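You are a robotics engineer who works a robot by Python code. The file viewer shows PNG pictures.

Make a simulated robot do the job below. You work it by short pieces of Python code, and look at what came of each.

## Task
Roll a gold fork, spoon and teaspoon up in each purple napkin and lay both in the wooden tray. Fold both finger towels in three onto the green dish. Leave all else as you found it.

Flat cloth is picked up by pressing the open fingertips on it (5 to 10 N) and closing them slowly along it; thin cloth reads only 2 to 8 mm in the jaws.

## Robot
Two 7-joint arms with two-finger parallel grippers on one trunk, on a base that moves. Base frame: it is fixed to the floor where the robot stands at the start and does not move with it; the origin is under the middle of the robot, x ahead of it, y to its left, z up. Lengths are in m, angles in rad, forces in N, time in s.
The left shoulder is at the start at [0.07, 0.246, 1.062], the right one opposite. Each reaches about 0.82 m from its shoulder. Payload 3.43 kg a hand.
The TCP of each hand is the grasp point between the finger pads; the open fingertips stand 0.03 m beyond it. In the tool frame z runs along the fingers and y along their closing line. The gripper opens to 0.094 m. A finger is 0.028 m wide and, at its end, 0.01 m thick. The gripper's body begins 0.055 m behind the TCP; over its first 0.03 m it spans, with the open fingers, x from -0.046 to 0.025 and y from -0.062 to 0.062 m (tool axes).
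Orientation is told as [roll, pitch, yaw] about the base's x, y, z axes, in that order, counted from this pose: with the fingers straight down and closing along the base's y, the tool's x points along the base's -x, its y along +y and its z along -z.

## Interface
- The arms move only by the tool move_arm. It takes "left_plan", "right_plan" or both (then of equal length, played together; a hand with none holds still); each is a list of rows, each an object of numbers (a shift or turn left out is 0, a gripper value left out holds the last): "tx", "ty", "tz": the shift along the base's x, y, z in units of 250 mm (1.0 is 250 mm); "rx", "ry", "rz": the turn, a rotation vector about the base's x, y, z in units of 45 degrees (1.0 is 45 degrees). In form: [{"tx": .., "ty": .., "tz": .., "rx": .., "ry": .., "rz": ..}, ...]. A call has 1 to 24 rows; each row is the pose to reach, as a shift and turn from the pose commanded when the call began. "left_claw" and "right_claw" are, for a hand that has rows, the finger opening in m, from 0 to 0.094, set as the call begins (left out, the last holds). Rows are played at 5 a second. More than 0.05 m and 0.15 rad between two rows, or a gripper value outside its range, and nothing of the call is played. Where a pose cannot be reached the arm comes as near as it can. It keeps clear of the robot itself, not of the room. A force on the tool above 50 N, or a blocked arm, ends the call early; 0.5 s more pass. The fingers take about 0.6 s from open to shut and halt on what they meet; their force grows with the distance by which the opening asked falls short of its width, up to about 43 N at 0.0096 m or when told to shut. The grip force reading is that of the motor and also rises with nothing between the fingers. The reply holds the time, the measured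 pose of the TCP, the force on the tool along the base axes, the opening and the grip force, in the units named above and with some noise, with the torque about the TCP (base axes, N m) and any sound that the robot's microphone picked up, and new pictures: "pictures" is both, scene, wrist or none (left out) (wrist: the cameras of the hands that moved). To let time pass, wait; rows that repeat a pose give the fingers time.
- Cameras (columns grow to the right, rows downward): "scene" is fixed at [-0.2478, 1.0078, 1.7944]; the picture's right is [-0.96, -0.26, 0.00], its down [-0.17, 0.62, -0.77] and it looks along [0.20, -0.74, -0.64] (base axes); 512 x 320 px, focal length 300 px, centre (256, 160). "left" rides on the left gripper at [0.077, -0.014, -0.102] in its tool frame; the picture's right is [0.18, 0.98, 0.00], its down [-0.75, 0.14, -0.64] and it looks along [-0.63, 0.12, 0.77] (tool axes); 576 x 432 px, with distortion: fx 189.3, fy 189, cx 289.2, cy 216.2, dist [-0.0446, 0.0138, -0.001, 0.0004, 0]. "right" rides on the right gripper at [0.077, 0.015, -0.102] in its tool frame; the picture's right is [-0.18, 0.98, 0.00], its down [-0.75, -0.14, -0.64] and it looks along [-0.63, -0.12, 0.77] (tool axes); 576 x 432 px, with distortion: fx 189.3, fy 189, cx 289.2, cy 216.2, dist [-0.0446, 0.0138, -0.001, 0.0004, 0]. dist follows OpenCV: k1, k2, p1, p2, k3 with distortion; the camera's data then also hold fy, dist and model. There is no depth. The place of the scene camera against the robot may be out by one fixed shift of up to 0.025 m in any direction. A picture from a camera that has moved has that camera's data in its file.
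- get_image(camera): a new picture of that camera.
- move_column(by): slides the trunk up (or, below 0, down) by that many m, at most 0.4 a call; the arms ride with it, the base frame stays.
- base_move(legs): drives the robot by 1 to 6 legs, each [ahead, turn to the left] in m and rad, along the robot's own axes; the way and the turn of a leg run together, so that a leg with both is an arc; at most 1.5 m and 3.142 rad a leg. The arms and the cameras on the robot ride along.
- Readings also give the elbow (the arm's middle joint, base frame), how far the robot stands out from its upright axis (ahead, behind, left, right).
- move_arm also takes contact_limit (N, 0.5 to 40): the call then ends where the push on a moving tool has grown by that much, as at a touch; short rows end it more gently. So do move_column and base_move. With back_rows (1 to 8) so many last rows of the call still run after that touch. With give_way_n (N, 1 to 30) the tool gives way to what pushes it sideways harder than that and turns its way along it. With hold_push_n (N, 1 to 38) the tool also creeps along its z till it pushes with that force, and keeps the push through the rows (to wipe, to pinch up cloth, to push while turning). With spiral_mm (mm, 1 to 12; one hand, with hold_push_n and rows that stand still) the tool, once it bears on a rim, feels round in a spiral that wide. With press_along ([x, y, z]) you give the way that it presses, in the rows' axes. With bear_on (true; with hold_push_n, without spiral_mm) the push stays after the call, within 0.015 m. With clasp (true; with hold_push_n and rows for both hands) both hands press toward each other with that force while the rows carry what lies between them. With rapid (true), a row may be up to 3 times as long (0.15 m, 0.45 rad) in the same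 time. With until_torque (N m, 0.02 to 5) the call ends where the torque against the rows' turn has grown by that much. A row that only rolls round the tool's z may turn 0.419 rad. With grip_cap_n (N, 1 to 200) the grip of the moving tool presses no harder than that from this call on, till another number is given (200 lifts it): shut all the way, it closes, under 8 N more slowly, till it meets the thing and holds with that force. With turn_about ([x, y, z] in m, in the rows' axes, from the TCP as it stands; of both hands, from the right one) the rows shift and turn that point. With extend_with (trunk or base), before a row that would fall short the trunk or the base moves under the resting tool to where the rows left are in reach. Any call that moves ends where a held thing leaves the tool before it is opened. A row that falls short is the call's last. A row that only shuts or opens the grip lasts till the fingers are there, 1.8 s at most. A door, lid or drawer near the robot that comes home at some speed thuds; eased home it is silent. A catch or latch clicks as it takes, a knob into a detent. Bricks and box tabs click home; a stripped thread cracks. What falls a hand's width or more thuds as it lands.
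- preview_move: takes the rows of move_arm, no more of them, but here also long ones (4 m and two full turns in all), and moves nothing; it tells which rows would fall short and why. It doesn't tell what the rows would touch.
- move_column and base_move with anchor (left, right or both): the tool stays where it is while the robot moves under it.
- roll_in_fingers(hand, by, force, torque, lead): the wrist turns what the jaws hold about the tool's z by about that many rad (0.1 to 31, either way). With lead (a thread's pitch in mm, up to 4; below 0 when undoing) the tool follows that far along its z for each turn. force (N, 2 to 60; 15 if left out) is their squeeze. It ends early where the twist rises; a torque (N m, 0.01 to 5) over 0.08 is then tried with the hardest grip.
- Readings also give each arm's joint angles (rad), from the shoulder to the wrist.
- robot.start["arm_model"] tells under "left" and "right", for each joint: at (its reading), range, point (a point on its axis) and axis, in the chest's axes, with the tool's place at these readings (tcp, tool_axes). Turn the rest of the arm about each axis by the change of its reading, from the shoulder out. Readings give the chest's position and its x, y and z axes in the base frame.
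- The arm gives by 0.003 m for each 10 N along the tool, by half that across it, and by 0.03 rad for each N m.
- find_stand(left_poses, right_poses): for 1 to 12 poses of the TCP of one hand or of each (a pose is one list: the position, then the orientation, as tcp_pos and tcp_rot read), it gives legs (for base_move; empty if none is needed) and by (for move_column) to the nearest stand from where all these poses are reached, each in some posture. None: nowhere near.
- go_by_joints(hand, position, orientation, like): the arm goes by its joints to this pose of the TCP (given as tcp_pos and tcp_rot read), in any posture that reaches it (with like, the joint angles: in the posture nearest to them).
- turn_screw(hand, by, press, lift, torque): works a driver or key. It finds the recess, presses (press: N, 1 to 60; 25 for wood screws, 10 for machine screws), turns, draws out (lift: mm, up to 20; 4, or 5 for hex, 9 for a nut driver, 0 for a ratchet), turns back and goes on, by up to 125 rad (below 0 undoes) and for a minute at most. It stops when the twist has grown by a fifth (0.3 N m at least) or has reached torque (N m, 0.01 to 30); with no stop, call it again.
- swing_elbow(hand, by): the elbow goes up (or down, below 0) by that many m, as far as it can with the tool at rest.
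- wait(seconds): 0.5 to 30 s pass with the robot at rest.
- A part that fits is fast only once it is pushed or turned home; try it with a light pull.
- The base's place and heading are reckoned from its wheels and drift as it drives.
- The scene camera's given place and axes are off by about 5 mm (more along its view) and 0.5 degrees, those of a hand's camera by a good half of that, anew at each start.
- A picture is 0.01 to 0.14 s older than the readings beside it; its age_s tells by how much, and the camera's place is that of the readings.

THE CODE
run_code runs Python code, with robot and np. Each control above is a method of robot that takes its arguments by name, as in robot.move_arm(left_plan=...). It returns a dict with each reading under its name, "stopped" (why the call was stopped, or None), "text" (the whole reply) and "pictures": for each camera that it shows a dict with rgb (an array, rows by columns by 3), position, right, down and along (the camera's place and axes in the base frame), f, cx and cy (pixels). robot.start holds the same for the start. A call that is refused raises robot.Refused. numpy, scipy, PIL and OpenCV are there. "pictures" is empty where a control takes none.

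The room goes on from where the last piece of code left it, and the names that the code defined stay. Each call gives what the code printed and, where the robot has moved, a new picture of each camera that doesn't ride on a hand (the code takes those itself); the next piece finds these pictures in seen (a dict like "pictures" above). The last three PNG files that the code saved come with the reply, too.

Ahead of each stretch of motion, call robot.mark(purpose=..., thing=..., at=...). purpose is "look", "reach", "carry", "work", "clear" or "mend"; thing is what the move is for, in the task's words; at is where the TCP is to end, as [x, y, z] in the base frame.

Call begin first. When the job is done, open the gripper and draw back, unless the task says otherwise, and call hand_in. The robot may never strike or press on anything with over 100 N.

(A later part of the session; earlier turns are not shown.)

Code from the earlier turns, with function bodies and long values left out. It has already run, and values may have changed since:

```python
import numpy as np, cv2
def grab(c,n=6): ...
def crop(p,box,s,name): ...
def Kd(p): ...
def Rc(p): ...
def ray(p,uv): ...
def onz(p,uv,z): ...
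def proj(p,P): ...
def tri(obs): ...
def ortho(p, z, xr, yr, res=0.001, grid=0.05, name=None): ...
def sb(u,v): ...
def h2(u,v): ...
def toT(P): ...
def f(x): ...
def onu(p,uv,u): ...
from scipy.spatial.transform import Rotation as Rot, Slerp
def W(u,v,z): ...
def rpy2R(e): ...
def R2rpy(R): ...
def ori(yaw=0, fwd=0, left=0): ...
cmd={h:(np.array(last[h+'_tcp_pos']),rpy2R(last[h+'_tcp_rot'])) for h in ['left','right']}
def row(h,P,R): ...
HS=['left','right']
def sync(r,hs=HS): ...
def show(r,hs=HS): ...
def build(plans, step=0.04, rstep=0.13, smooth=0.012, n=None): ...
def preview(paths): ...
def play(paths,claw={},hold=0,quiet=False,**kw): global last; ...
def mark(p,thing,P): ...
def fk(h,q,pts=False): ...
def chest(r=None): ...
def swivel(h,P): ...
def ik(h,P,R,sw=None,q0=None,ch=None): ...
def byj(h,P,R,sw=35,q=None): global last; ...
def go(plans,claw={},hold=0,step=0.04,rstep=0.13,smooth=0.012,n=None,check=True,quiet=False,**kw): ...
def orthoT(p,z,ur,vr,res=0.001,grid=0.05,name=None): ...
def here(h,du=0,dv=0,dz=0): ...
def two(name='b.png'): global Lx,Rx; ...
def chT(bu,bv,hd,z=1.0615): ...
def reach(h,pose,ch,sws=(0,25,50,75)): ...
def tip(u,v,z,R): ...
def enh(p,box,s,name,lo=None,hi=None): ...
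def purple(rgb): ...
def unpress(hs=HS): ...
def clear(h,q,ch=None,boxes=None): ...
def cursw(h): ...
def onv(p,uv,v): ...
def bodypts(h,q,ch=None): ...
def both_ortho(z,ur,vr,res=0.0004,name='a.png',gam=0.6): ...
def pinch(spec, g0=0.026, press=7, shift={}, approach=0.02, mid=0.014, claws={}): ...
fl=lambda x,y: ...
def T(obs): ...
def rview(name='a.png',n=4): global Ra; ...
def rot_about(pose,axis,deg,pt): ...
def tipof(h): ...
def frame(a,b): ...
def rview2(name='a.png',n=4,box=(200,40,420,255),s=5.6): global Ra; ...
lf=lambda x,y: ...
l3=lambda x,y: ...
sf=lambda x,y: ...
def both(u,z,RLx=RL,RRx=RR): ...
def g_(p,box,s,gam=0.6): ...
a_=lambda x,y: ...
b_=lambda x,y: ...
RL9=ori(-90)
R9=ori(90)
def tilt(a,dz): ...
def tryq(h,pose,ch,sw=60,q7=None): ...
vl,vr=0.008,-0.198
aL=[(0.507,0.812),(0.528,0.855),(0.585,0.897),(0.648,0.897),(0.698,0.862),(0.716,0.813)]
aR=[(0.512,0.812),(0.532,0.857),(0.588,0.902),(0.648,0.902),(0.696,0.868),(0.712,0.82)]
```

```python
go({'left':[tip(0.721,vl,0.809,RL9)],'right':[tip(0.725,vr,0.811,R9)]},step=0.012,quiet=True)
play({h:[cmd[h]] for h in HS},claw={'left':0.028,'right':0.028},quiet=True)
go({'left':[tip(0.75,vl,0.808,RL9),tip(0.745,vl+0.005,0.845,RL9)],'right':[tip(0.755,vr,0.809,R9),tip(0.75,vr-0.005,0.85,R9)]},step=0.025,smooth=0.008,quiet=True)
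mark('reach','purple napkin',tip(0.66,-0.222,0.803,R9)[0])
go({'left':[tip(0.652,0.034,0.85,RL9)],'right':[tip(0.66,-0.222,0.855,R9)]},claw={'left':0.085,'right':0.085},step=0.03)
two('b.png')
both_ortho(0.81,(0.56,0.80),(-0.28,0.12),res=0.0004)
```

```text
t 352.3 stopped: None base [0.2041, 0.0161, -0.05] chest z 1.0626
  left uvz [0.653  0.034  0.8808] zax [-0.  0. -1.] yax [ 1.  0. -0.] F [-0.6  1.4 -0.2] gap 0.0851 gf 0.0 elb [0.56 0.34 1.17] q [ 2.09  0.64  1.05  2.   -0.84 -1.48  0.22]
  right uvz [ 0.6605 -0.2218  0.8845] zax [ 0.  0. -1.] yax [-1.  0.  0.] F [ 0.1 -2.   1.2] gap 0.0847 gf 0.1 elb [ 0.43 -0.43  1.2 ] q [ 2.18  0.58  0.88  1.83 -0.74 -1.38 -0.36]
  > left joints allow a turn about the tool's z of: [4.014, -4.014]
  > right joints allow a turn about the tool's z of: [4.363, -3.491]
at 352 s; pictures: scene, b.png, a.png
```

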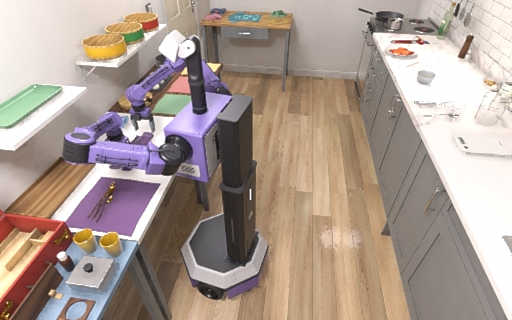

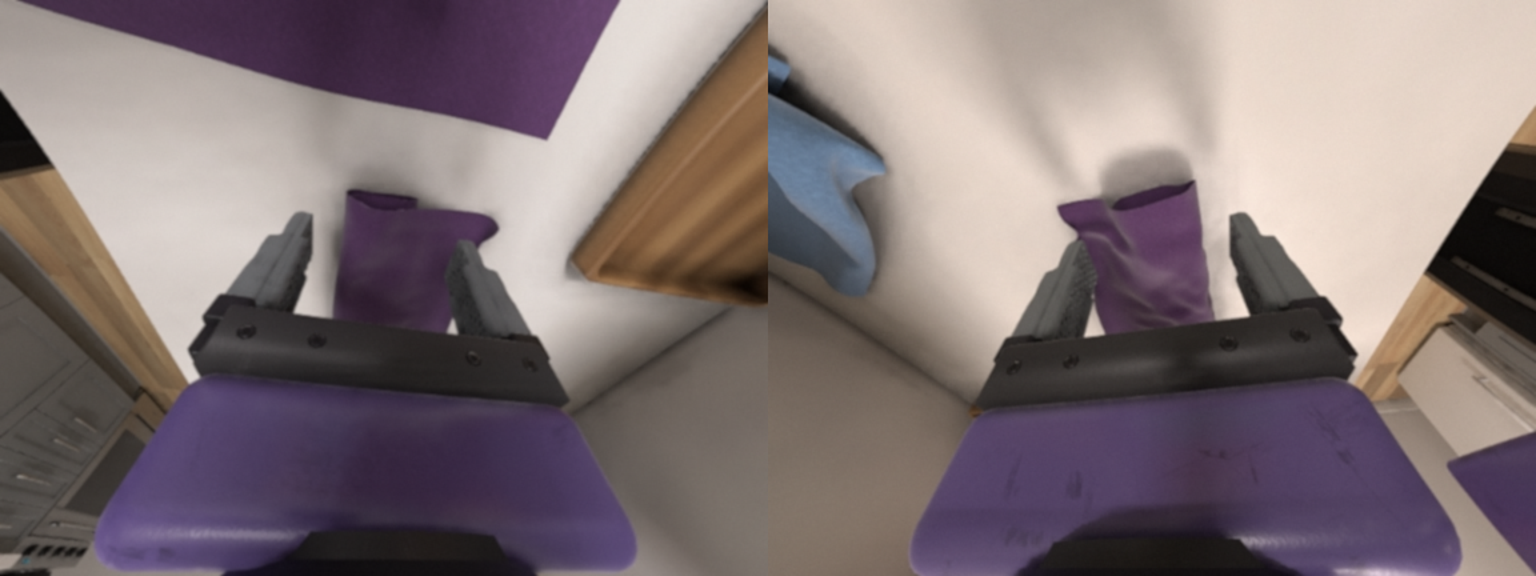

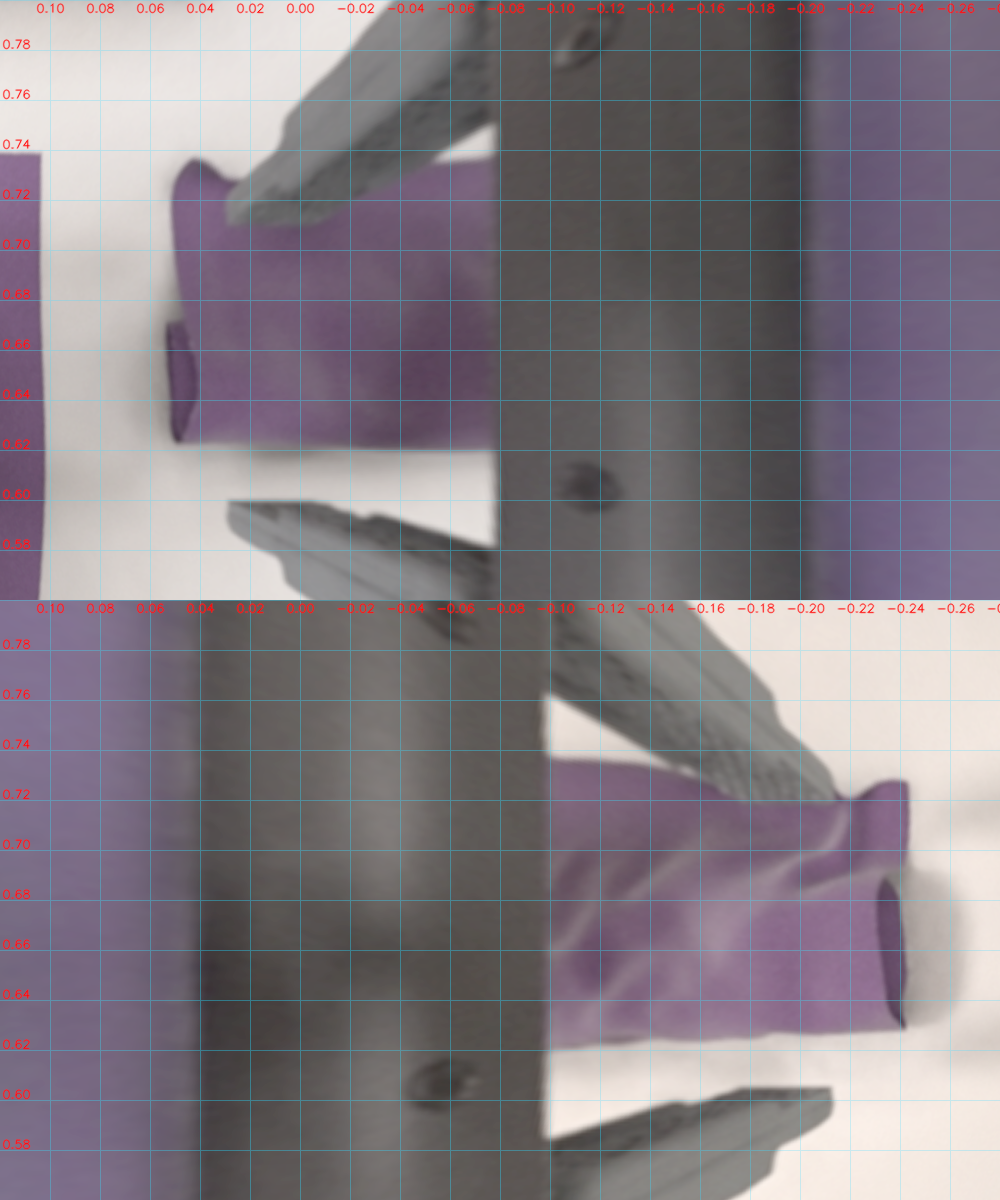

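```python
gL=tip(0.648,0.036,0.8032,RL9);gR=tip(0.658,-0.226,0.8035,R9)
go({'left':[tip(0.648,0.036,0.83,RL9),gL],'right':[tip(0.658,-0.226,0.835,R9),gR]},claw={'left':0.072,'right':0.082},step=0.018)
for g in (0.045,0.02):
    play({h:[cmd[h]] for h in HS},claw={'left':g,'right':g},quiet=True)
r=play({h:[cmd[h]] for h in HS},claw={'left':0.0,'right':0.0},hold=1)
two('b.png')
```

```text
t 353.4 stopped: None base [0.2041, 0.0161, -0.05] chest z 1.062
  left uvz [0.6481 0.0359 0.8343] zax [-0.  0. -1.] yax [ 1.  0. -0.] F [-0.4  1.7  0.4] gap 0.0721 gf 0.2 elb [0.57 0.34 1.15] q [ 2.    0.63  1.01  2.01 -0.97 -1.39  0.24]
  right uvz [ 0.6576 -0.2264  0.8336] zax [ 0.  0. -1.] yax [-1.  0.  0.] F [ 0.2 -1.   1.1] gap 0.0819 gf 0.0 elb [ 0.44 -0.43  1.18] q [ 2.1   0.56  0.83  1.84 -0.85 -1.26 -0.38]
  > left joints allow a turn about the tool's z of: [3.491, -4.014]
  > right joints allow a turn about the tool's z of: [4.363, -2.967]
t 356.4 stopped: None base [0.2041, 0.0161, -0.05] chest z 1.062
  left uvz [0.6482 0.036  0.8346] zax [-0.01  0.   -1.  ] yax [ 1.  0. -0.] F [-0.3  1.1  0.4] gap 0.0063 gf 26.8 elb [0.57 0.34 1.15] q [ 2.    0.63  1.01  2.01 -0.97 -1.39  0.23]
  right uvz [ 0.6583 -0.2263  0.8337] zax [-0.  0. -1.] yax [-1.  0.  0.] F [ 0.1 -1.2  0.5] gap 0.0066 gf 24.0 elb [ 0.44 -0.43  1.18] q [ 2.1   0.56  0.83  1.83 -0.85 -1.26 -0.38]
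  > left joints allow a turn about the tool's z of: [3.491, -4.014]
  > right joints allow a turn about the tool's z of: [4.363, -2.967]
at 359 s; pictures: scene, b.png
```

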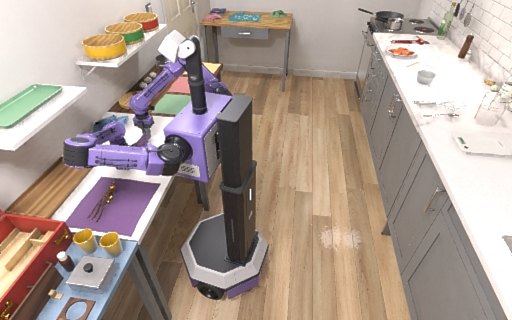

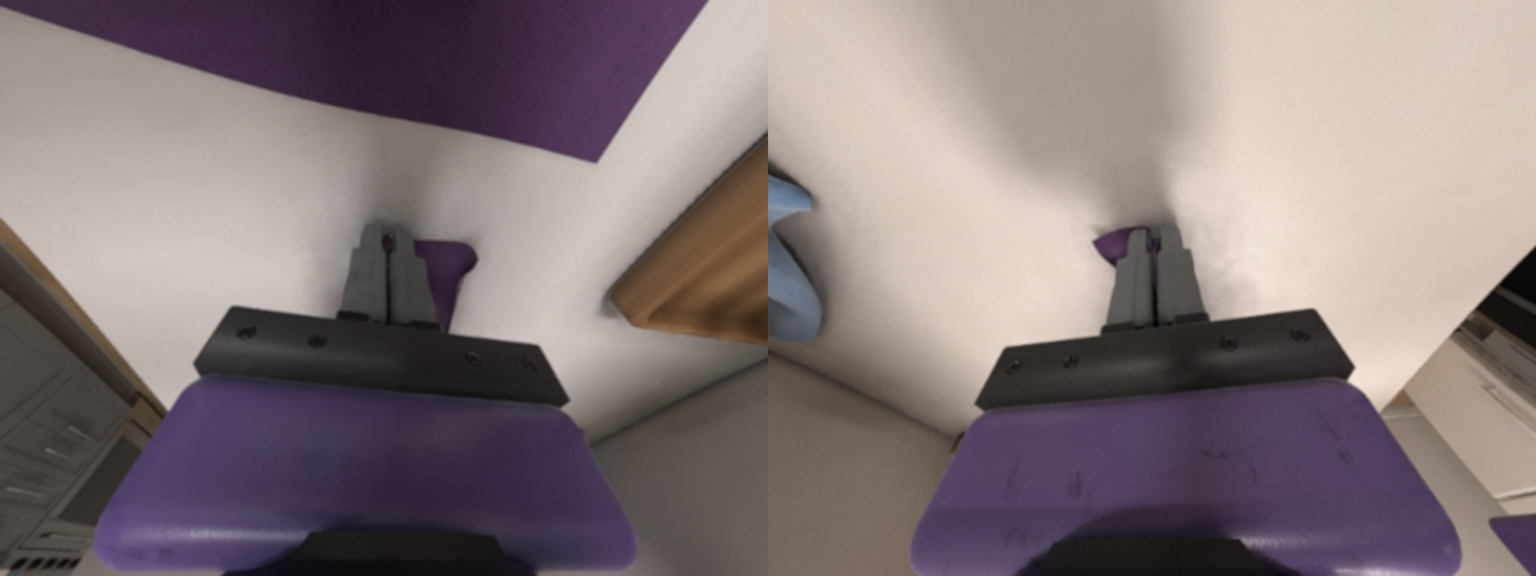

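```python
mark('carry','purple napkin',tip(0.93,0.06,0.815,R9)[0])
go({'left':[tip(0.652,0.036,0.868,RL9)],'right':[tip(0.656,-0.226,0.868,R9)]},step=0.018)
two('b.png');S=grab('scene',6);crop(S,(90,110,190,190),10,'a.png')
```

```text
t 360.0 stopped: None base [0.2041, 0.0161, -0.05] chest z 1.063
  left uvz [0.6522 0.0361 0.8989] zax [-0.01  0.   -1.  ] yax [ 1.  0. -0.] F [ 0.1  0.8 -0.3] gap 0.0063 gf 26.7 elb [0.56 0.34 1.18] q [ 2.12  0.65  1.06  2.   -0.78 -1.51  0.22]
  right uvz [ 0.656  -0.2259  0.8978] zax [-0.  0. -1.] yax [-1.  0.  0.] F [-0.5 -0.9 -0.5] gap 0.0066 gf 24.4 elb [ 0.42 -0.44  1.2 ] q [ 2.22  0.59  0.87  1.85 -0.7  -1.4  -0.36]
  > left joints allow a turn about the tool's z of: [4.014, -4.014]
  > right joints allow a turn about the tool's z of: [4.363, -3.491]
at 361 s; pictures: scene, b.png, a.png
```

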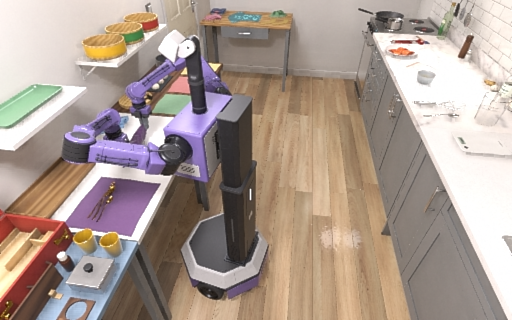

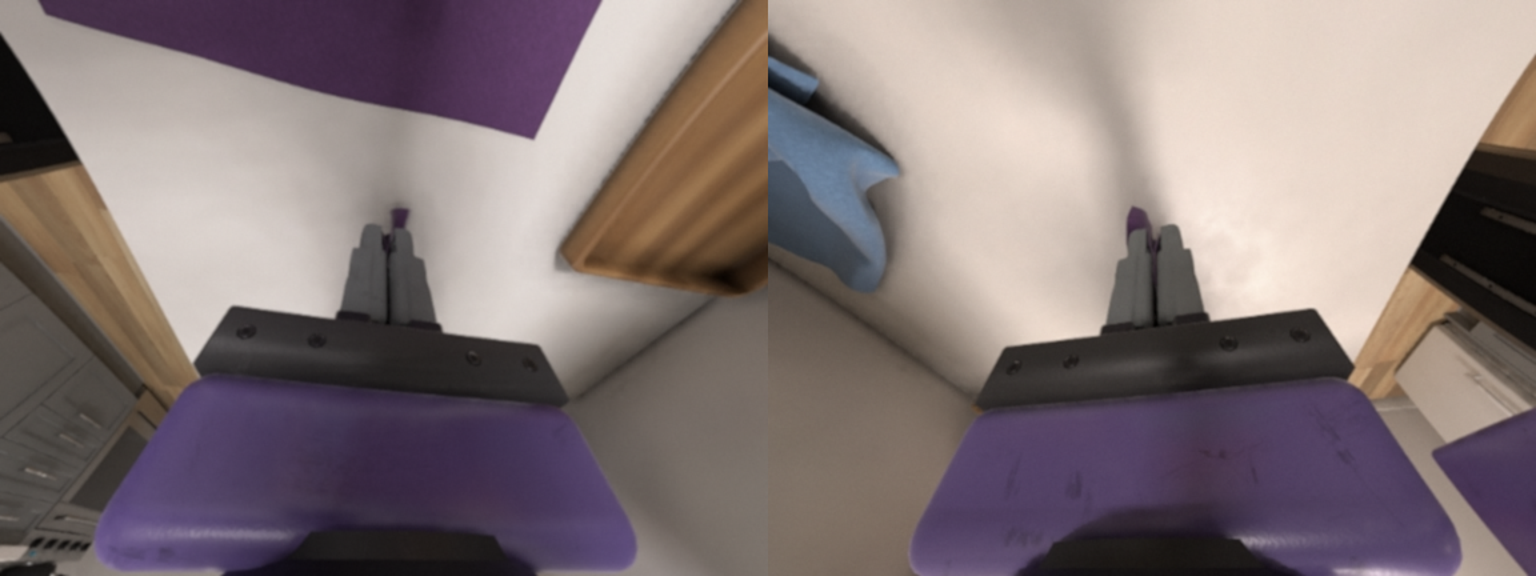

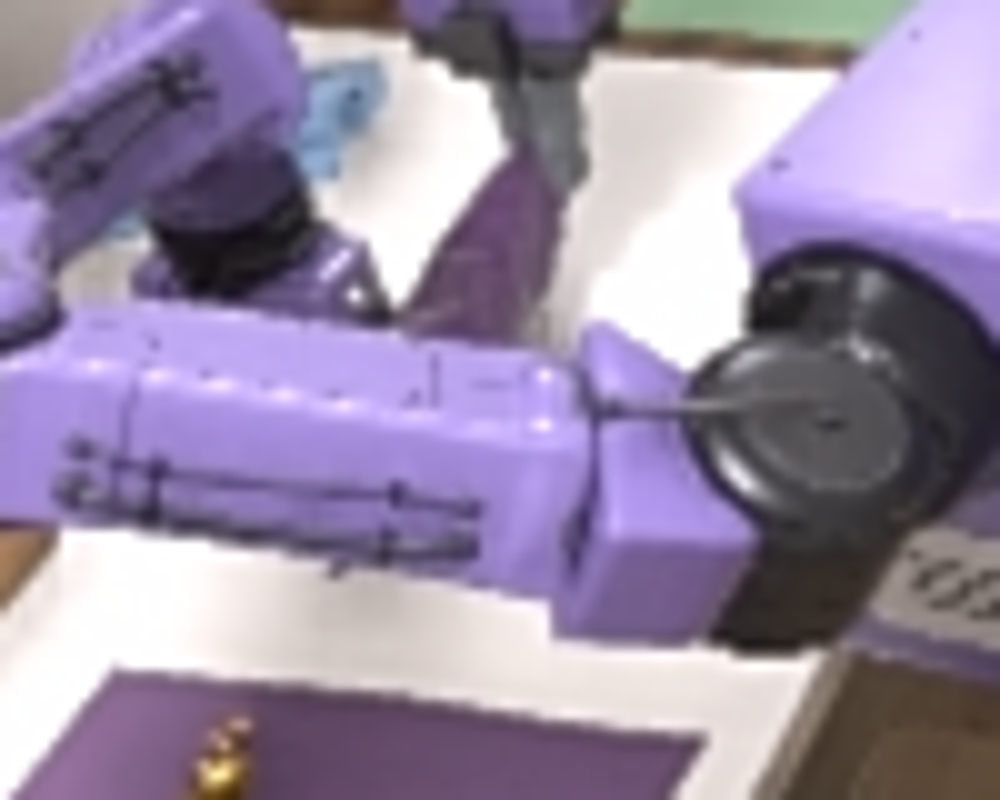

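```python
RLt=ori(-90,24,10);RRt=ori(90,24,0)
for (bu,bv,hd) in [(0.31,-0.01,8),(0.32,-0.005,12)]:
    ch=chT(bu,bv,hd);print('base',bu,hd)
    for u,vc,z in [(0.78,0.08,0.868),(0.86,0.19,0.865),(0.935,0.19,0.814)]:
        for sw in (60,80):
            print(u,sw,tryq('left',tip(u,vc+0.131,z,RLt),ch,sw=sw,q7=0))
            print(u,sw,tryq('right',tip(u,vc-0.131,z,RRt),ch,sw=sw,q7=-0.3))
print(cursw('left'),cursw('right'))
```

```text
base 0.31 8
0.78 60 l q=[ 2.22  0.69  0.92  2.15 -1.35 -1.36  0.06] e=0.000 sw=60 elb=[0.52 0.44 1.19] {}
0.78 60 r q=[ 2.19  0.61  1.01  2.2  -1.31 -1.38  0.52] e=0.000 sw=60 elb=[ 0.65 -0.36  1.2 ] {}
0.78 80 l q=[ 1.82  0.83  1.33  2.15 -1.39 -1.71  0.13] e=0.000 sw=80 elb=[0.53 0.47 1.11] {}
0.78 80 r q=[ 1.8   0.74  1.37  2.2  -1.34 -1.75  0.6 ] e=0.000 sw=80 elb=[ 0.66 -0.38  1.11] {}
0.86 60 l q=[ 2.21  0.79  0.79  1.84 -1.34 -1.18 -0.41] e=0.000 sw=60 elb=[0.51 0.46 1.18] {'shelf': (0.035, 'fore')}
0.86 60 r q=[ 1.99  0.24  1.13  1.65 -1.21 -1.4   0.37] e=0.000 sw=60 elb=[ 0.68 -0.25  1.17] {'shelf': (0.011, 'fore')}
0.86 80 l q=[ 1.82  0.94  1.27  1.84 -1.44 -1.49 -0.35] e=0.000 sw=80 elb=[0.5  0.48 1.1 ] {'shelf': (0.035, 'wrist')}
0.86 80 r q=[ 1.72  0.32  1.42  1.65 -1.34 -1.7   0.45] e=0.000 sw=80 elb=[ 0.7  -0.27  1.1 ] {'shelf': (0.031, 'fore')}
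0.935 60 l q=[ 1.93  0.61  0.91  1.46 -1.36 -1.09 -0.55] e=0.000 sw=60 elb=[0.56 0.42 1.13] {'shelf': (0.054, 'fore'), 'redbox': (0.02, 'cam'), 'lid': (0.015, 'cam')}
0.935 60 r q=[ 1.84  0.15  1.06  1.32 -1.26 -1.27  0.14] e=0.000 sw=60 elb=[ 0.7  -0.22  1.12] {'shelf': (0.03, 'fore')}
0.935 80 l q=[ 1.64  0.72  1.33  1.46 -1.52 -1.35 -0.51] e=0.000 sw=80 elb=[0.56 0.44 1.07] {'redbox': (0.02, 'cam'), 'lid': (0.015, 'cam')}
0.935 80 r q=[ 1.62  0.23  1.37  1.32 -1.45 -1.51  0.19] e=0.000 sw=80 elb=[ 0.7  -0.24  1.07] {}
base 0.32 12
0.78 60 l q=[ 2.17  0.61  0.99  2.11 -1.35 -1.36  0.06] e=0.000 sw=60 elb=[0.52 0.44 1.19] {}
0.78 60 r q=[ 2.27  0.71  0.93  2.31 -1.31 -1.4   0.58] e=0.000 sw=60 elb=[ 0.66 -0.36  1.2 ] {}
0.78 80 l q=[ 1.79  0.73  1.36  2.11 -1.39 -1.71  0.13] e=0.000 sw=80 elb=[0.53 0.47 1.11] {}
0.78 80 r q=[ 1.84  0.86  1.34  2.31 -1.33 -1.77  0.66] e=0.000 sw=80 elb=[ 0.68 -0.38  1.11] {}
0.86 60 l q=[ 2.15  0.7   0.87  1.8  -1.33 -1.18 -0.41] e=0.000 sw=60 elb=[0.51 0.46 1.17] {'shelf': (0.035, 'fore')}
0.86 60 r q=[ 2.03  0.36  1.09  1.78 -1.23 -1.41  0.45] e=0.000 sw=60 elb=[ 0.71 -0.25  1.17] {'shelf': (0.002, 'fore')}
0.86 80 l q=[ 1.79  0.84  1.31  1.8  -1.44 -1.49 -0.35] e=0.000 sw=80 elb=[0.5  0.49 1.1 ] {'shelf': (0.035, 'wrist')}
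0.86 80 r q=[ 1.74  0.45  1.41  1.78 -1.33 -1.73  0.54] e=0.000 sw=80 elb=[ 0.72 -0.27  1.1 ] {'shelf': (0.026, 'fore')}
0.935 60 l q=[ 1.89  0.51  0.95  1.42 -1.34 -1.1  -0.55] e=0.000 sw=60 elb=[0.56 0.42 1.13] {'shelf': (0.055, 'fore'), 'redbox': (0.02, 'cam'), 'lid': (0.015, 'cam')}
0.935 60 r q=[ 1.88  0.28  1.03  1.48 -1.31 -1.27  0.23] e=0.000 sw=60 elb=[ 0.72 -0.23  1.13] {'shelf': (0.025, 'fore')}
0.935 80 l q=[ 1.63  0.62  1.34  1.42 -1.51 -1.35 -0.52] e=0.000 sw=80 elb=[0.55 0.44 1.07] {'redbox': (0.02, 'cam'), 'lid': (0.015, 'cam')}
0.935 80 r q=[ 1.63  0.38  1.36  1.48 -1.46 -1.54  0.28] e=0.000 sw=80 elb=[ 0.73 -0.25  1.07] {}
64.25001294558874 55.90829534261164
at 361 s; pictures: none, as the robot has not moved
```

```python
ch=chT(0.31,-0.012,6)
RLt=ori(-90,32,14);RRt=ori(90,32,0)
for u,vc,z in [(0.86,0.19,0.86),(0.90,0.19,0.85)]:
    print(u,tryq('left',tip(u,vc+0.131,z,RLt),ch,sw=60,q7=0));print(u,tryq('right',tip(u,vc-0.131,z,RRt),ch,sw=55,q7=-0.3))
Qb=Rot.from_euler('z',-8,degrees=True).as_matrix()
pl={'left':[tip(0.715,0.035,0.875,Qb@RLt)],'right':[tip(0.685,-0.2245,0.875,Qb@RRt)]}
go(pl,step=0.025,rstep=0.1)
```

```text
0.86 l q=[ 2.27  0.87  0.69  1.99 -1.64 -1.13 -0.23] e=0.000 sw=60 elb=[0.5  0.47 1.17] {'redbox': (0.056, 'cam')}
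0.86 r q=[ 2.03  0.16  1.07  1.7  -1.38 -1.33  0.5 ] e=0.000 sw=55 elb=[ 0.67 -0.24  1.18] {'shelf': (0.031, 'fore')}
0.9 l q=[ 2.14  0.79  0.78  1.82 -1.62 -1.1  -0.31] e=0.000 sw=60 elb=[0.53 0.45 1.16] {'shelf': (0.055, 'fore'), 'redbox': (0.048, 'cam'), 'lid': (0.059, 'cam')}
0.9 r q=[ 1.98  0.13  1.04  1.55 -1.38 -1.27  0.37] e=0.000 sw=55 elb=[ 0.68 -0.23  1.16] {'shelf': (0.022, 'fore')}
t 363.4 stopped: None base [0.2041, 0.0161, -0.05] chest z 1.0624
  left uvz [0.6982 0.0306 0.9012] zax [ 0.55  0.14 -0.82] yax [ 0.82 -0.25  0.51] F [-1.2  1.3 -1.8] gap 0.0063 gf 26.6 elb [0.56 0.3  1.21] q [ 2.21  0.49  0.96  2.14 -1.38 -1.52  0.45]
  right uvz [ 0.6697 -0.2222  0.9003] zax [ 0.53 -0.07 -0.85] yax [-0.84  0.12 -0.53] F [-0.4 -1.3 -1.2] gap 0.0066 gf 23.6 elb [ 0.39 -0.44  1.23] q [ 2.38  0.62  0.74  2.2  -1.55 -1.04  0.26]
  > left joints allow a turn about the tool's z of: [3.491, -2.618]
  > right joints allow a turn about the tool's z of: [2.618, -3.142]
at 364 s; pictures: scene
```

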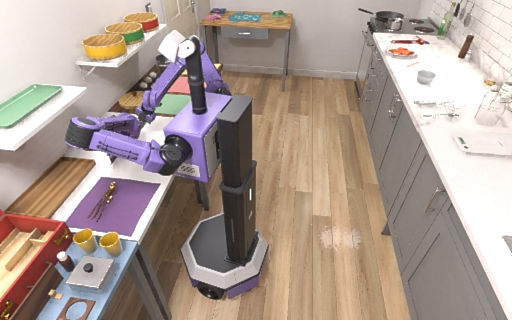

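```python
r=robot.base_move(legs=[[0.105,np.radians(16)]]);last=r;sync(r);show(r)
two('b.png')
both_ortho(0.824,(0.76,1.04),(-0.06,0.46),res=0.0005)
S=grab('scene',6);crop(S,(0,90,190,240),6,'c.png')
```

```text
t 365.4 stopped: None base [0.3082, 0.0317, 0.229] chest z 1.0624
  left uvz [0.7759 0.1607 0.9003] zax [ 0.49  0.28 -0.82] yax [ 0.86 -0.01  0.51] F [-1.5  0.8 -1.4] gap 0.0063 gf 26.5 elb [0.56 0.39 1.2 ] q [ 2.2   0.5   0.97  2.13 -1.38 -1.53  0.45]
  right uvz [ 0.816  -0.0904  0.8998] zax [ 0.53  0.07 -0.85] yax [-0.84 -0.11 -0.53] F [ 0.3 -0.7 -0.8] gap 0.0066 gf 23.8 elb [ 0.61 -0.38  1.23] q [ 2.38  0.62  0.74  2.2  -1.55 -1.04  0.26]
at 366 s; pictures: scene, b.png, a.png, c.png
```

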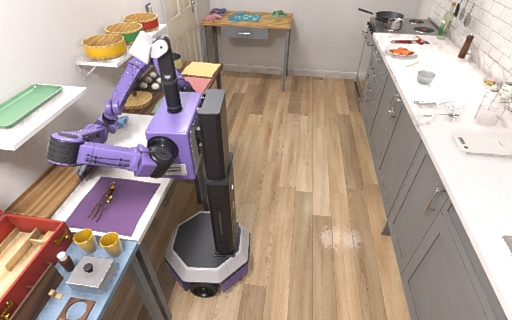

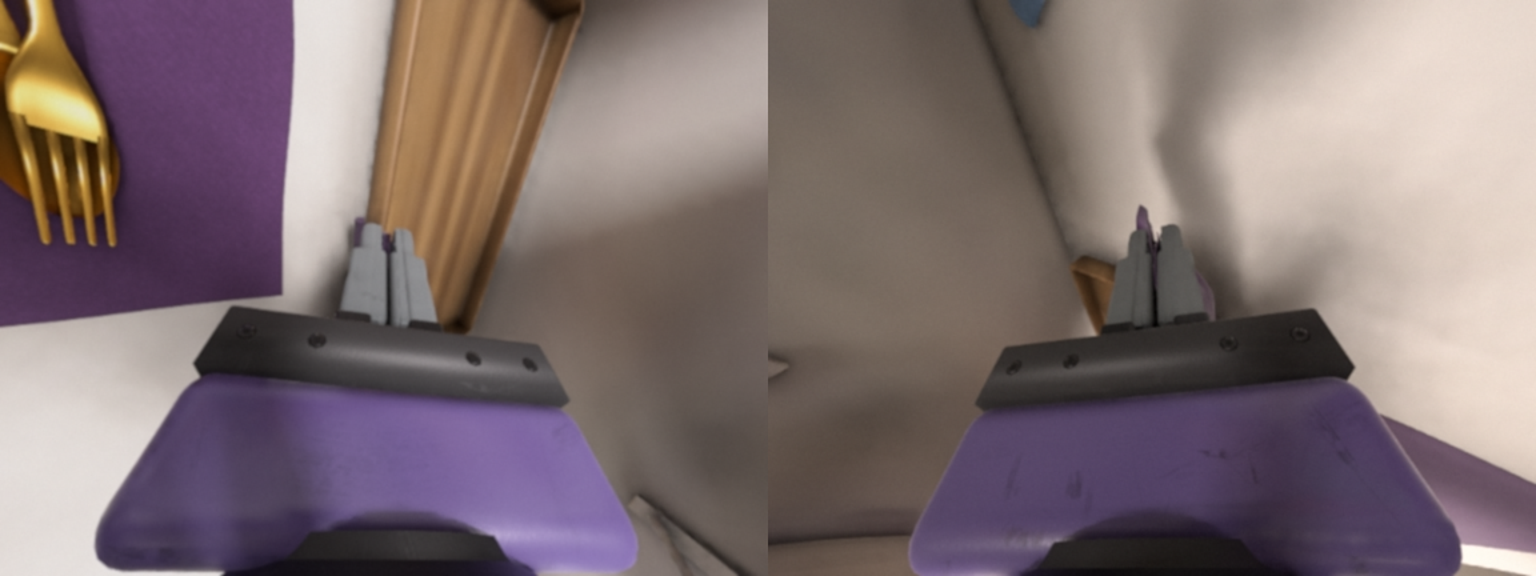

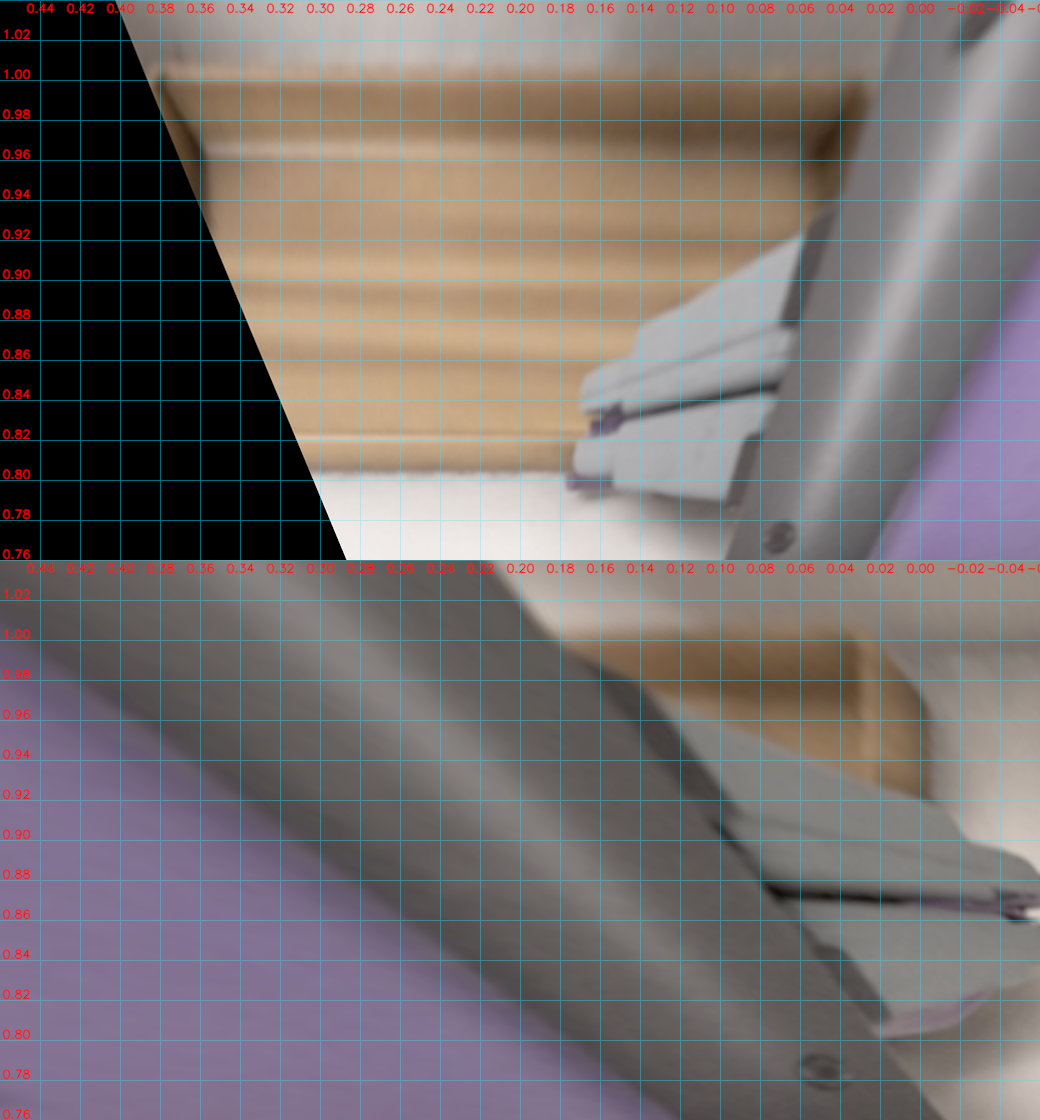

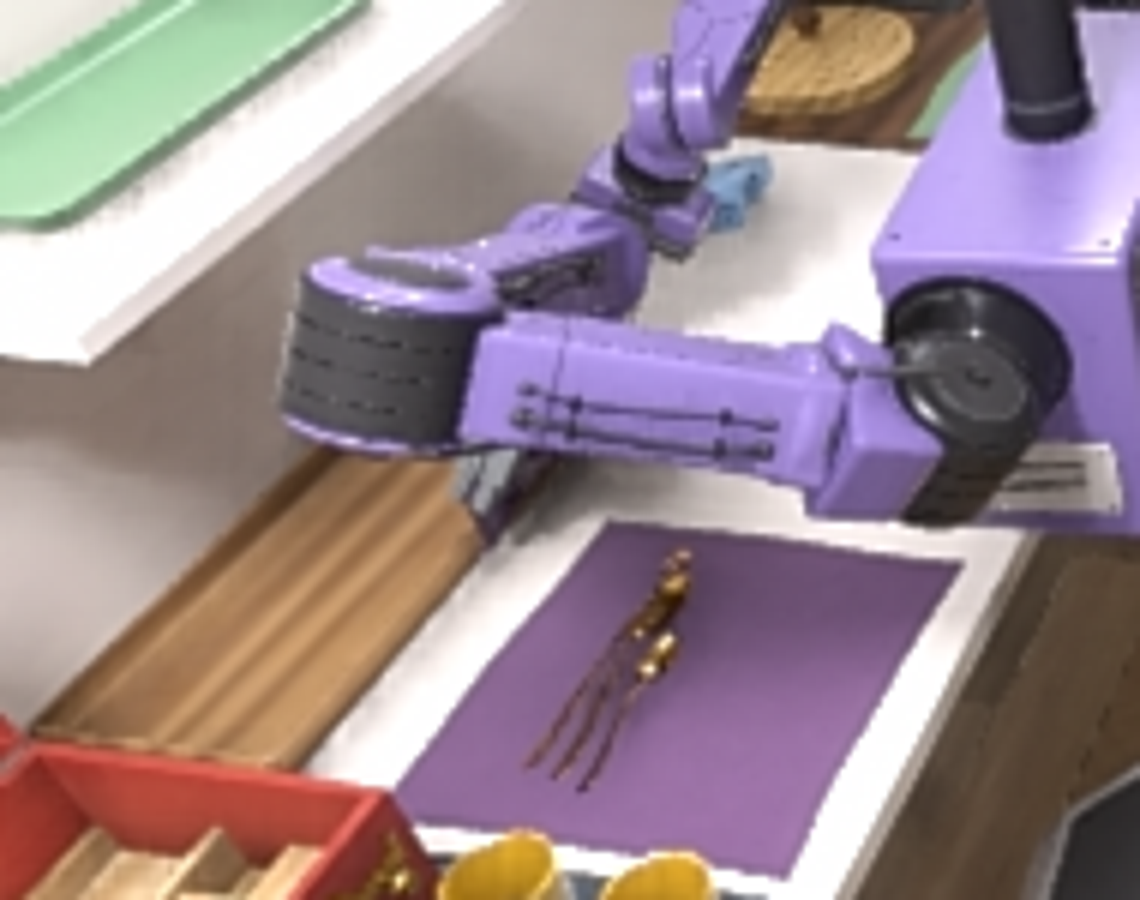

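```python
def ham(u,vc,z,tl,hw=0.131,ll=14): return tip(u,vc+hw,z,ori(-90,tl,ll)),tip(u,vc-hw,z,ori(90,tl,0))
wps=[ham(0.825,0.165,0.874,32),ham(0.868,0.194,0.858,32),ham(0.915,0.194,0.836,30),ham(0.95,0.194,0.821,28)]
pl={'left':[w[0] for w in wps],'right':[w[1] for w in wps]}
mark('carry','purple napkin',pl['right'][-1][0])
print(preview(build(pl,step=0.022)))
ch=chest()
for w in wps:
    print(tryq('left',w[0],ch,sw=cursw('left'),q7=0));print(tryq('right',w[1],ch,sw=cursw('right'),q7=0))
```

```text
every row is in reach
l q=[ 2.41  0.81  0.62  2.14 -1.6  -1.15 -0.1 ] e=0.000 sw=56 elb=[0.49 0.46 1.2 ] {}
r q=[ 2.16  0.24  1.02  1.91 -1.36 -1.31  0.58] e=0.000 sw=51 elb=[ 0.66 -0.26  1.21] {'shelf': (0.046, 'fore')}
l q=[ 2.3   0.8   0.63  1.96 -1.62 -1.06 -0.24] e=0.000 sw=56 elb=[0.51 0.46 1.19] {'redbox': (0.052, 'cam')}
r q=[ 2.07  0.13  1.01  1.68 -1.36 -1.26  0.47] e=0.000 sw=51 elb=[ 0.67 -0.23  1.19] {'shelf': (0.026, 'fore')}
l q=[ 2.12  0.7   0.74  1.72 -1.56 -1.04 -0.35] e=0.000 sw=56 elb=[0.55 0.44 1.16] {'shelf': (0.052, 'fore'), 'redbox': (0.037, 'cam'), 'lid': (0.041, 'cam')}
r q=[ 1.98  0.09  0.97  1.47 -1.32 -1.18  0.28] e=0.000 sw=51 elb=[ 0.68 -0.22  1.16] {'shelf': (0.017, 'fore')}
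l q=[ 1.99  0.61  0.81  1.51 -1.47 -1.04 -0.46] e=0.000 sw=56 elb=[0.57 0.42 1.15] {'shelf': (0.047, 'fore'), 'wall': (0.056, 'body'), 'redbox': (0.028, 'cam'), 'lid': (0.017, 'cam')}
r q=[ 1.9   0.04  0.95  1.27 -1.24 -1.14  0.11] e=0.000 sw=51 elb=[ 0.68 -0.2   1.14] {'shelf': (0.021, 'fore'), 'wall': (0.056, 'body')}
at 366 s; pictures: scene
```

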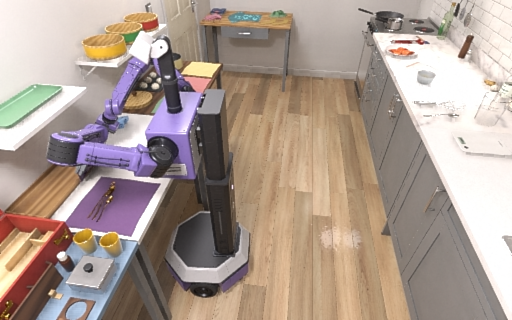

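```python
r=robot.swing_elbow(hand='right',by=-0.06);last=r;show(r,['right']);print(cursw('right'))
go(pl,step=0.022)
two('b.png')
S=grab('scene',6);crop(S,(0,90,190,240),6,'c.png')
```

```text
t 367.0 stopped: None base [0.3082, 0.0317, 0.229] chest z 1.0621
  right uvz [ 0.8152 -0.091   0.9005] zax [ 0.53  0.07 -0.85] yax [-0.84 -0.11 -0.53] F [-0.  -1.1 -0.5] gap 0.0066 gf 24.2 elb [ 0.62 -0.41  1.17] q [ 2.14  0.78  0.99  2.2  -1.57 -1.28  0.26]
65.57072473732799
t 370.3 stopped: None base [0.3082, 0.0317, 0.229] chest z 1.0624
  left uvz [0.9342 0.3177 0.8477] zax [ 0.47  0.22 -0.85] yax [ 0.88 -0.11  0.46] F [-2.1  1.  -1.1] gap 0.0063 gf 26.5 elb [0.57 0.43 1.13] q [ 1.91  0.66  0.94  1.51 -1.52 -1.13 -0.45]
  right uvz [0.9346 0.0628 0.8489] zax [ 0.47  0.   -0.88] yax [-0.88  0.   -0.47] F [ 0.7 -2.   0.1] gap 0.0066 gf 23.8 elb [ 0.69 -0.22  1.11] q [ 1.8   0.11  1.12  1.27 -1.36 -1.28  0.15]
  > left joints allow a turn about the tool's z of: [2.443, -3.491]
  > right joints allow a turn about the tool's z of: [3.142, -3.142]
at 371 s; pictures: scene, b.png, c.png
```

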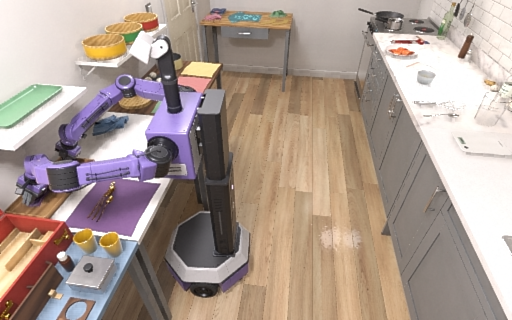

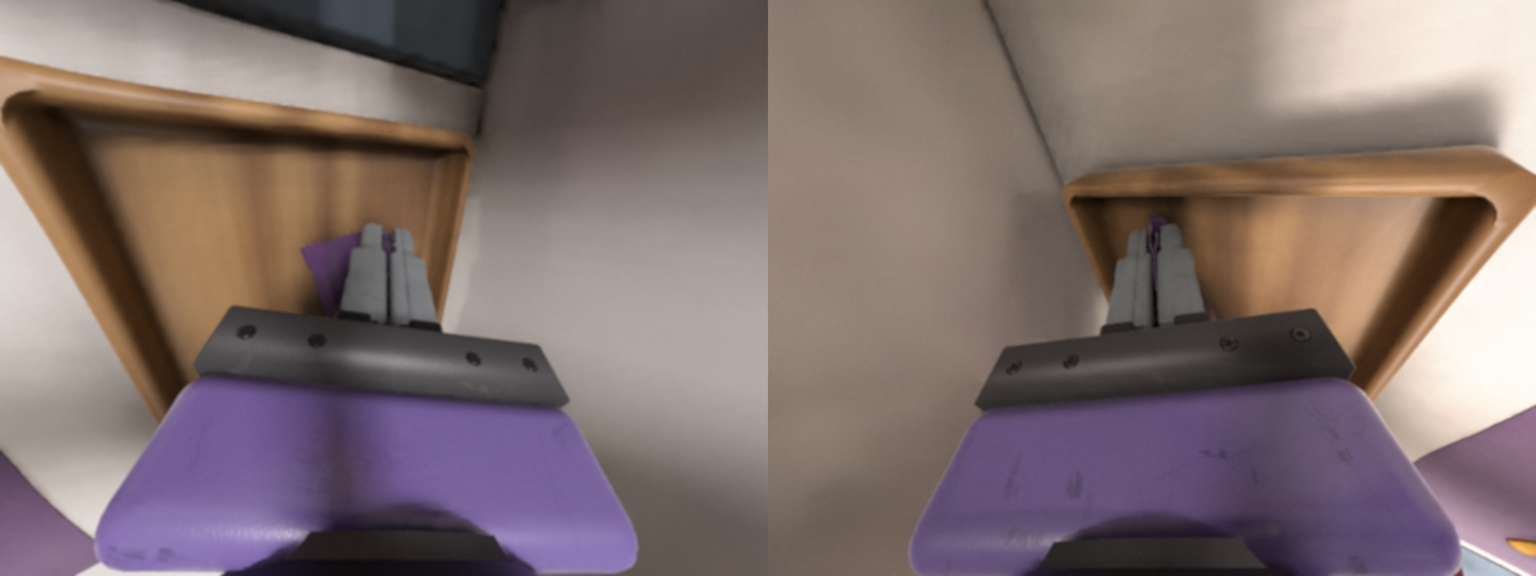

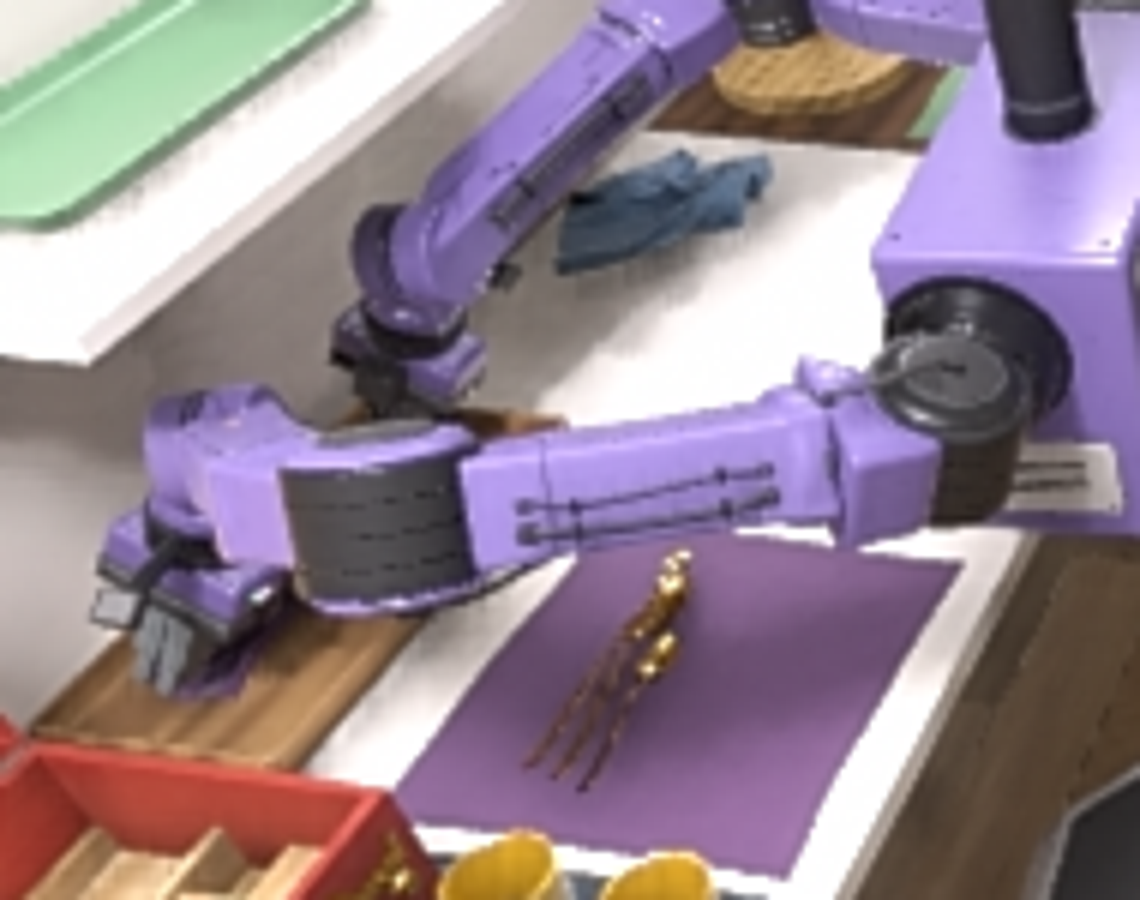

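```python
show(last)
two('b.png')
both_ortho(0.807,(0.80,1.02),(-0.02,0.42),res=0.0004)
```

```text
t 370.3 stopped: None base [0.3082, 0.0317, 0.229] chest z 1.0624
  left uvz [0.9342 0.3177 0.8477] zax [ 0.47  0.22 -0.85] yax [ 0.88 -0.11  0.46] F [-2.1  1.  -1.1] gap 0.0063 gf 26.5 elb [0.57 0.43 1.13] q [ 1.91  0.66  0.94  1.51 -1.52 -1.13 -0.45]
  right uvz [0.9346 0.0628 0.8489] zax [ 0.47  0.   -0.88] yax [-0.88  0.   -0.47] F [ 0.7 -2.   0.1] gap 0.0066 gf 23.8 elb [ 0.69 -0.22  1.11] q [ 1.8   0.11  1.12  1.27 -1.36 -1.28  0.15]
  > left joints allow a turn about the tool's z of: [2.443, -3.491]
  > right joints allow a turn about the tool's z of: [3.142, -3.142]
at 371 s; pictures: b.png, a.png
```

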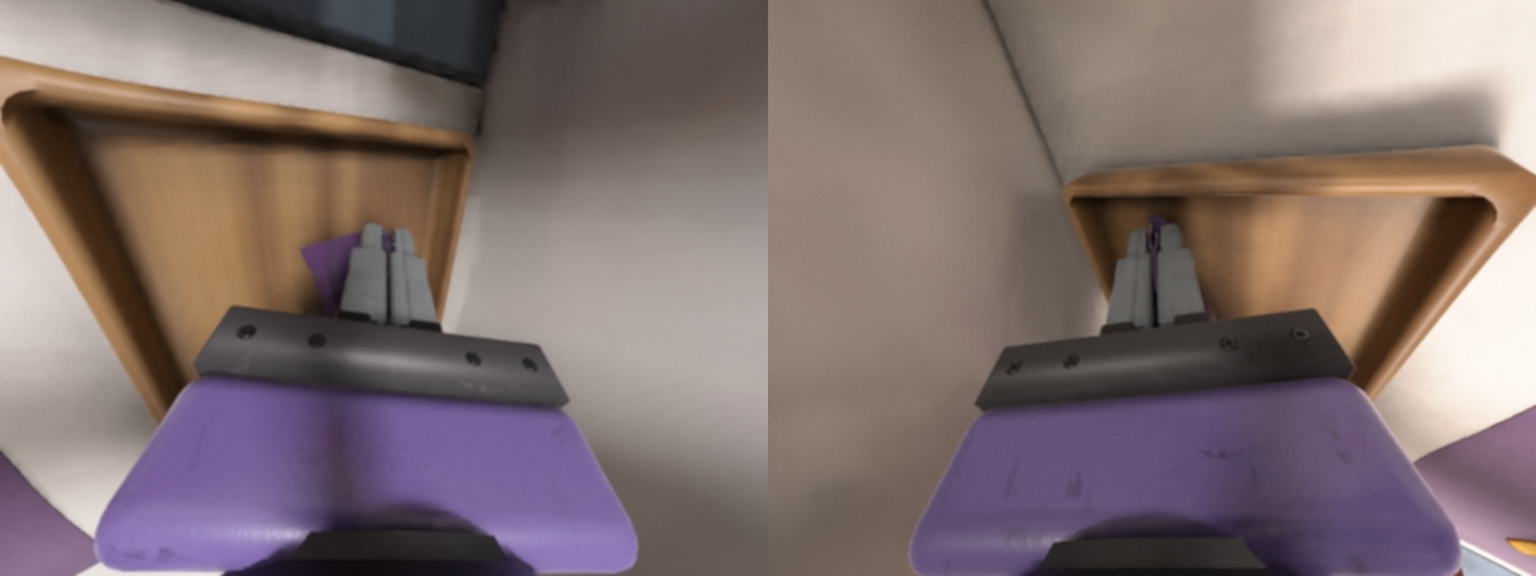

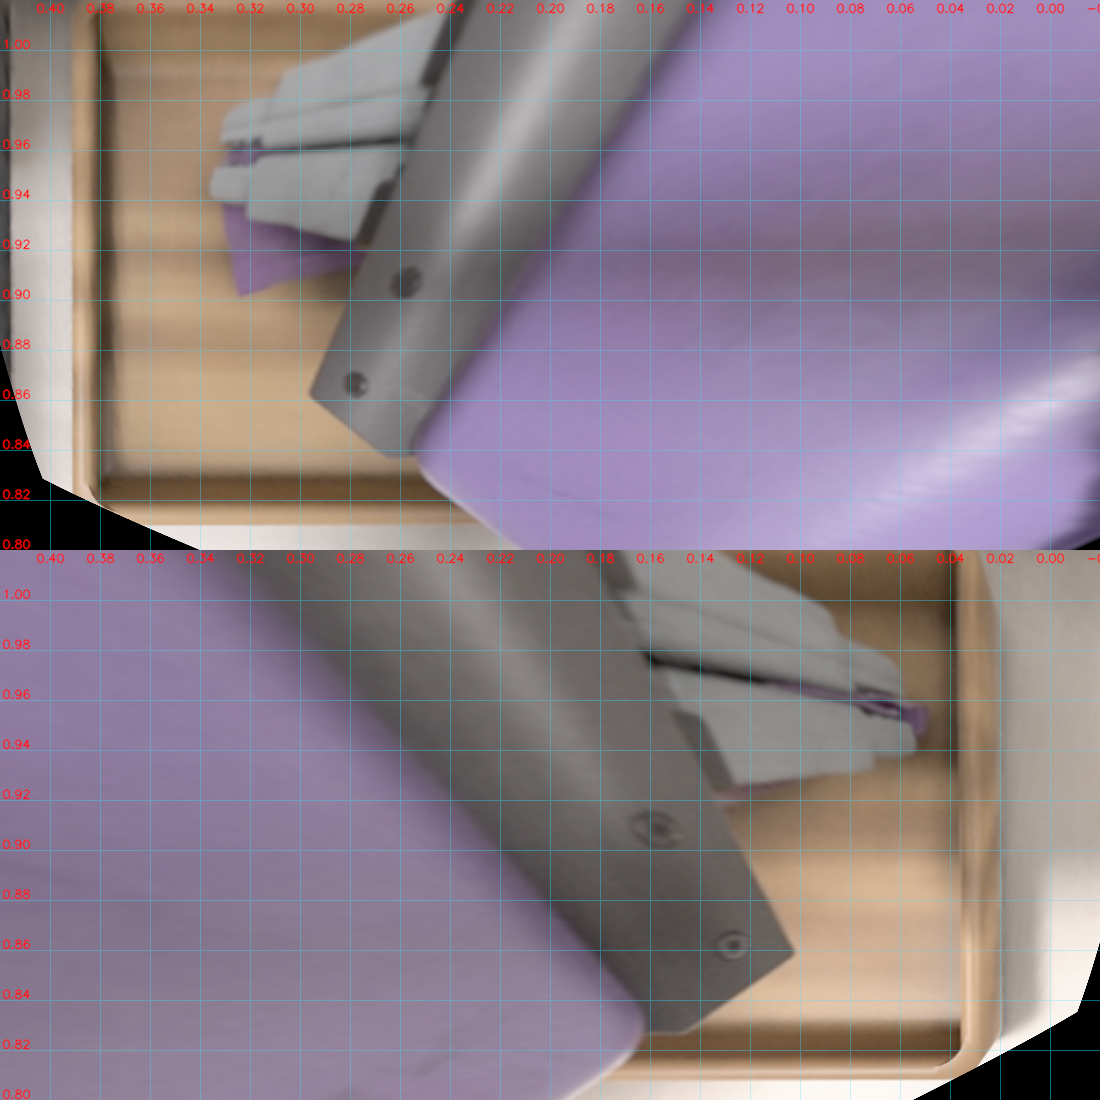

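```python
mark('clear','purple napkin',tip(0.78,0.05,0.885,ori(90,28,0))[0])
play({h:[cmd[h]] for h in HS},claw={'left':0.034,'right':0.034},quiet=True)
up={h:(cmd[h][0]-0.04*cmd[h][1][:,2],cmd[h][1]) for h in HS}
pl={'left':[up['left'],tip(0.86,0.30,0.868,ori(-90,32,14)),tip(0.79,0.24,0.89,ori(-90,28,8))],
    'right':[up['right'],tip(0.86,0.05,0.868,ori(90,32,0)),tip(0.79,0.02,0.89,ori(90,28,0))]}
go(pl,step=0.03)
two('b.png')
both_ortho(0.815,(0.80,1.02),(-0.02,0.42),res=0.0004)
S=grab('scene',6);crop(S,(0,90,190,240),6,'c.png')
```

```text
t 373.2 stopped: None base [0.3082, 0.0317, 0.229] chest z 1.0622
  left uvz [0.7747 0.236  0.9164] zax [ 0.47  0.12 -0.87] yax [ 0.88 -0.07  0.47] F [-0.9  1.6 -1. ] gap 0.0343 gf 0.1 elb [0.49 0.47 1.18] q [ 2.26  0.9   0.91  2.22 -1.43 -1.38  0.  ]
  right uvz [0.7751 0.0191 0.9173] zax [ 0.47 -0.   -0.88] yax [-0.88 -0.   -0.47] F [ 1.3 -2.3 -0.2] gap 0.0339 gf 0.0 elb [ 0.65 -0.29  1.21] q [ 2.16  0.35  1.12  2.02 -1.26 -1.43  0.6 ]
  > left joints allow a turn about the tool's z of: [2.967, -2.967]
  > right joints allow a turn about the tool's z of: [3.142, -3.665]
at 373 s; pictures: scene, b.png, a.png, c.png
```

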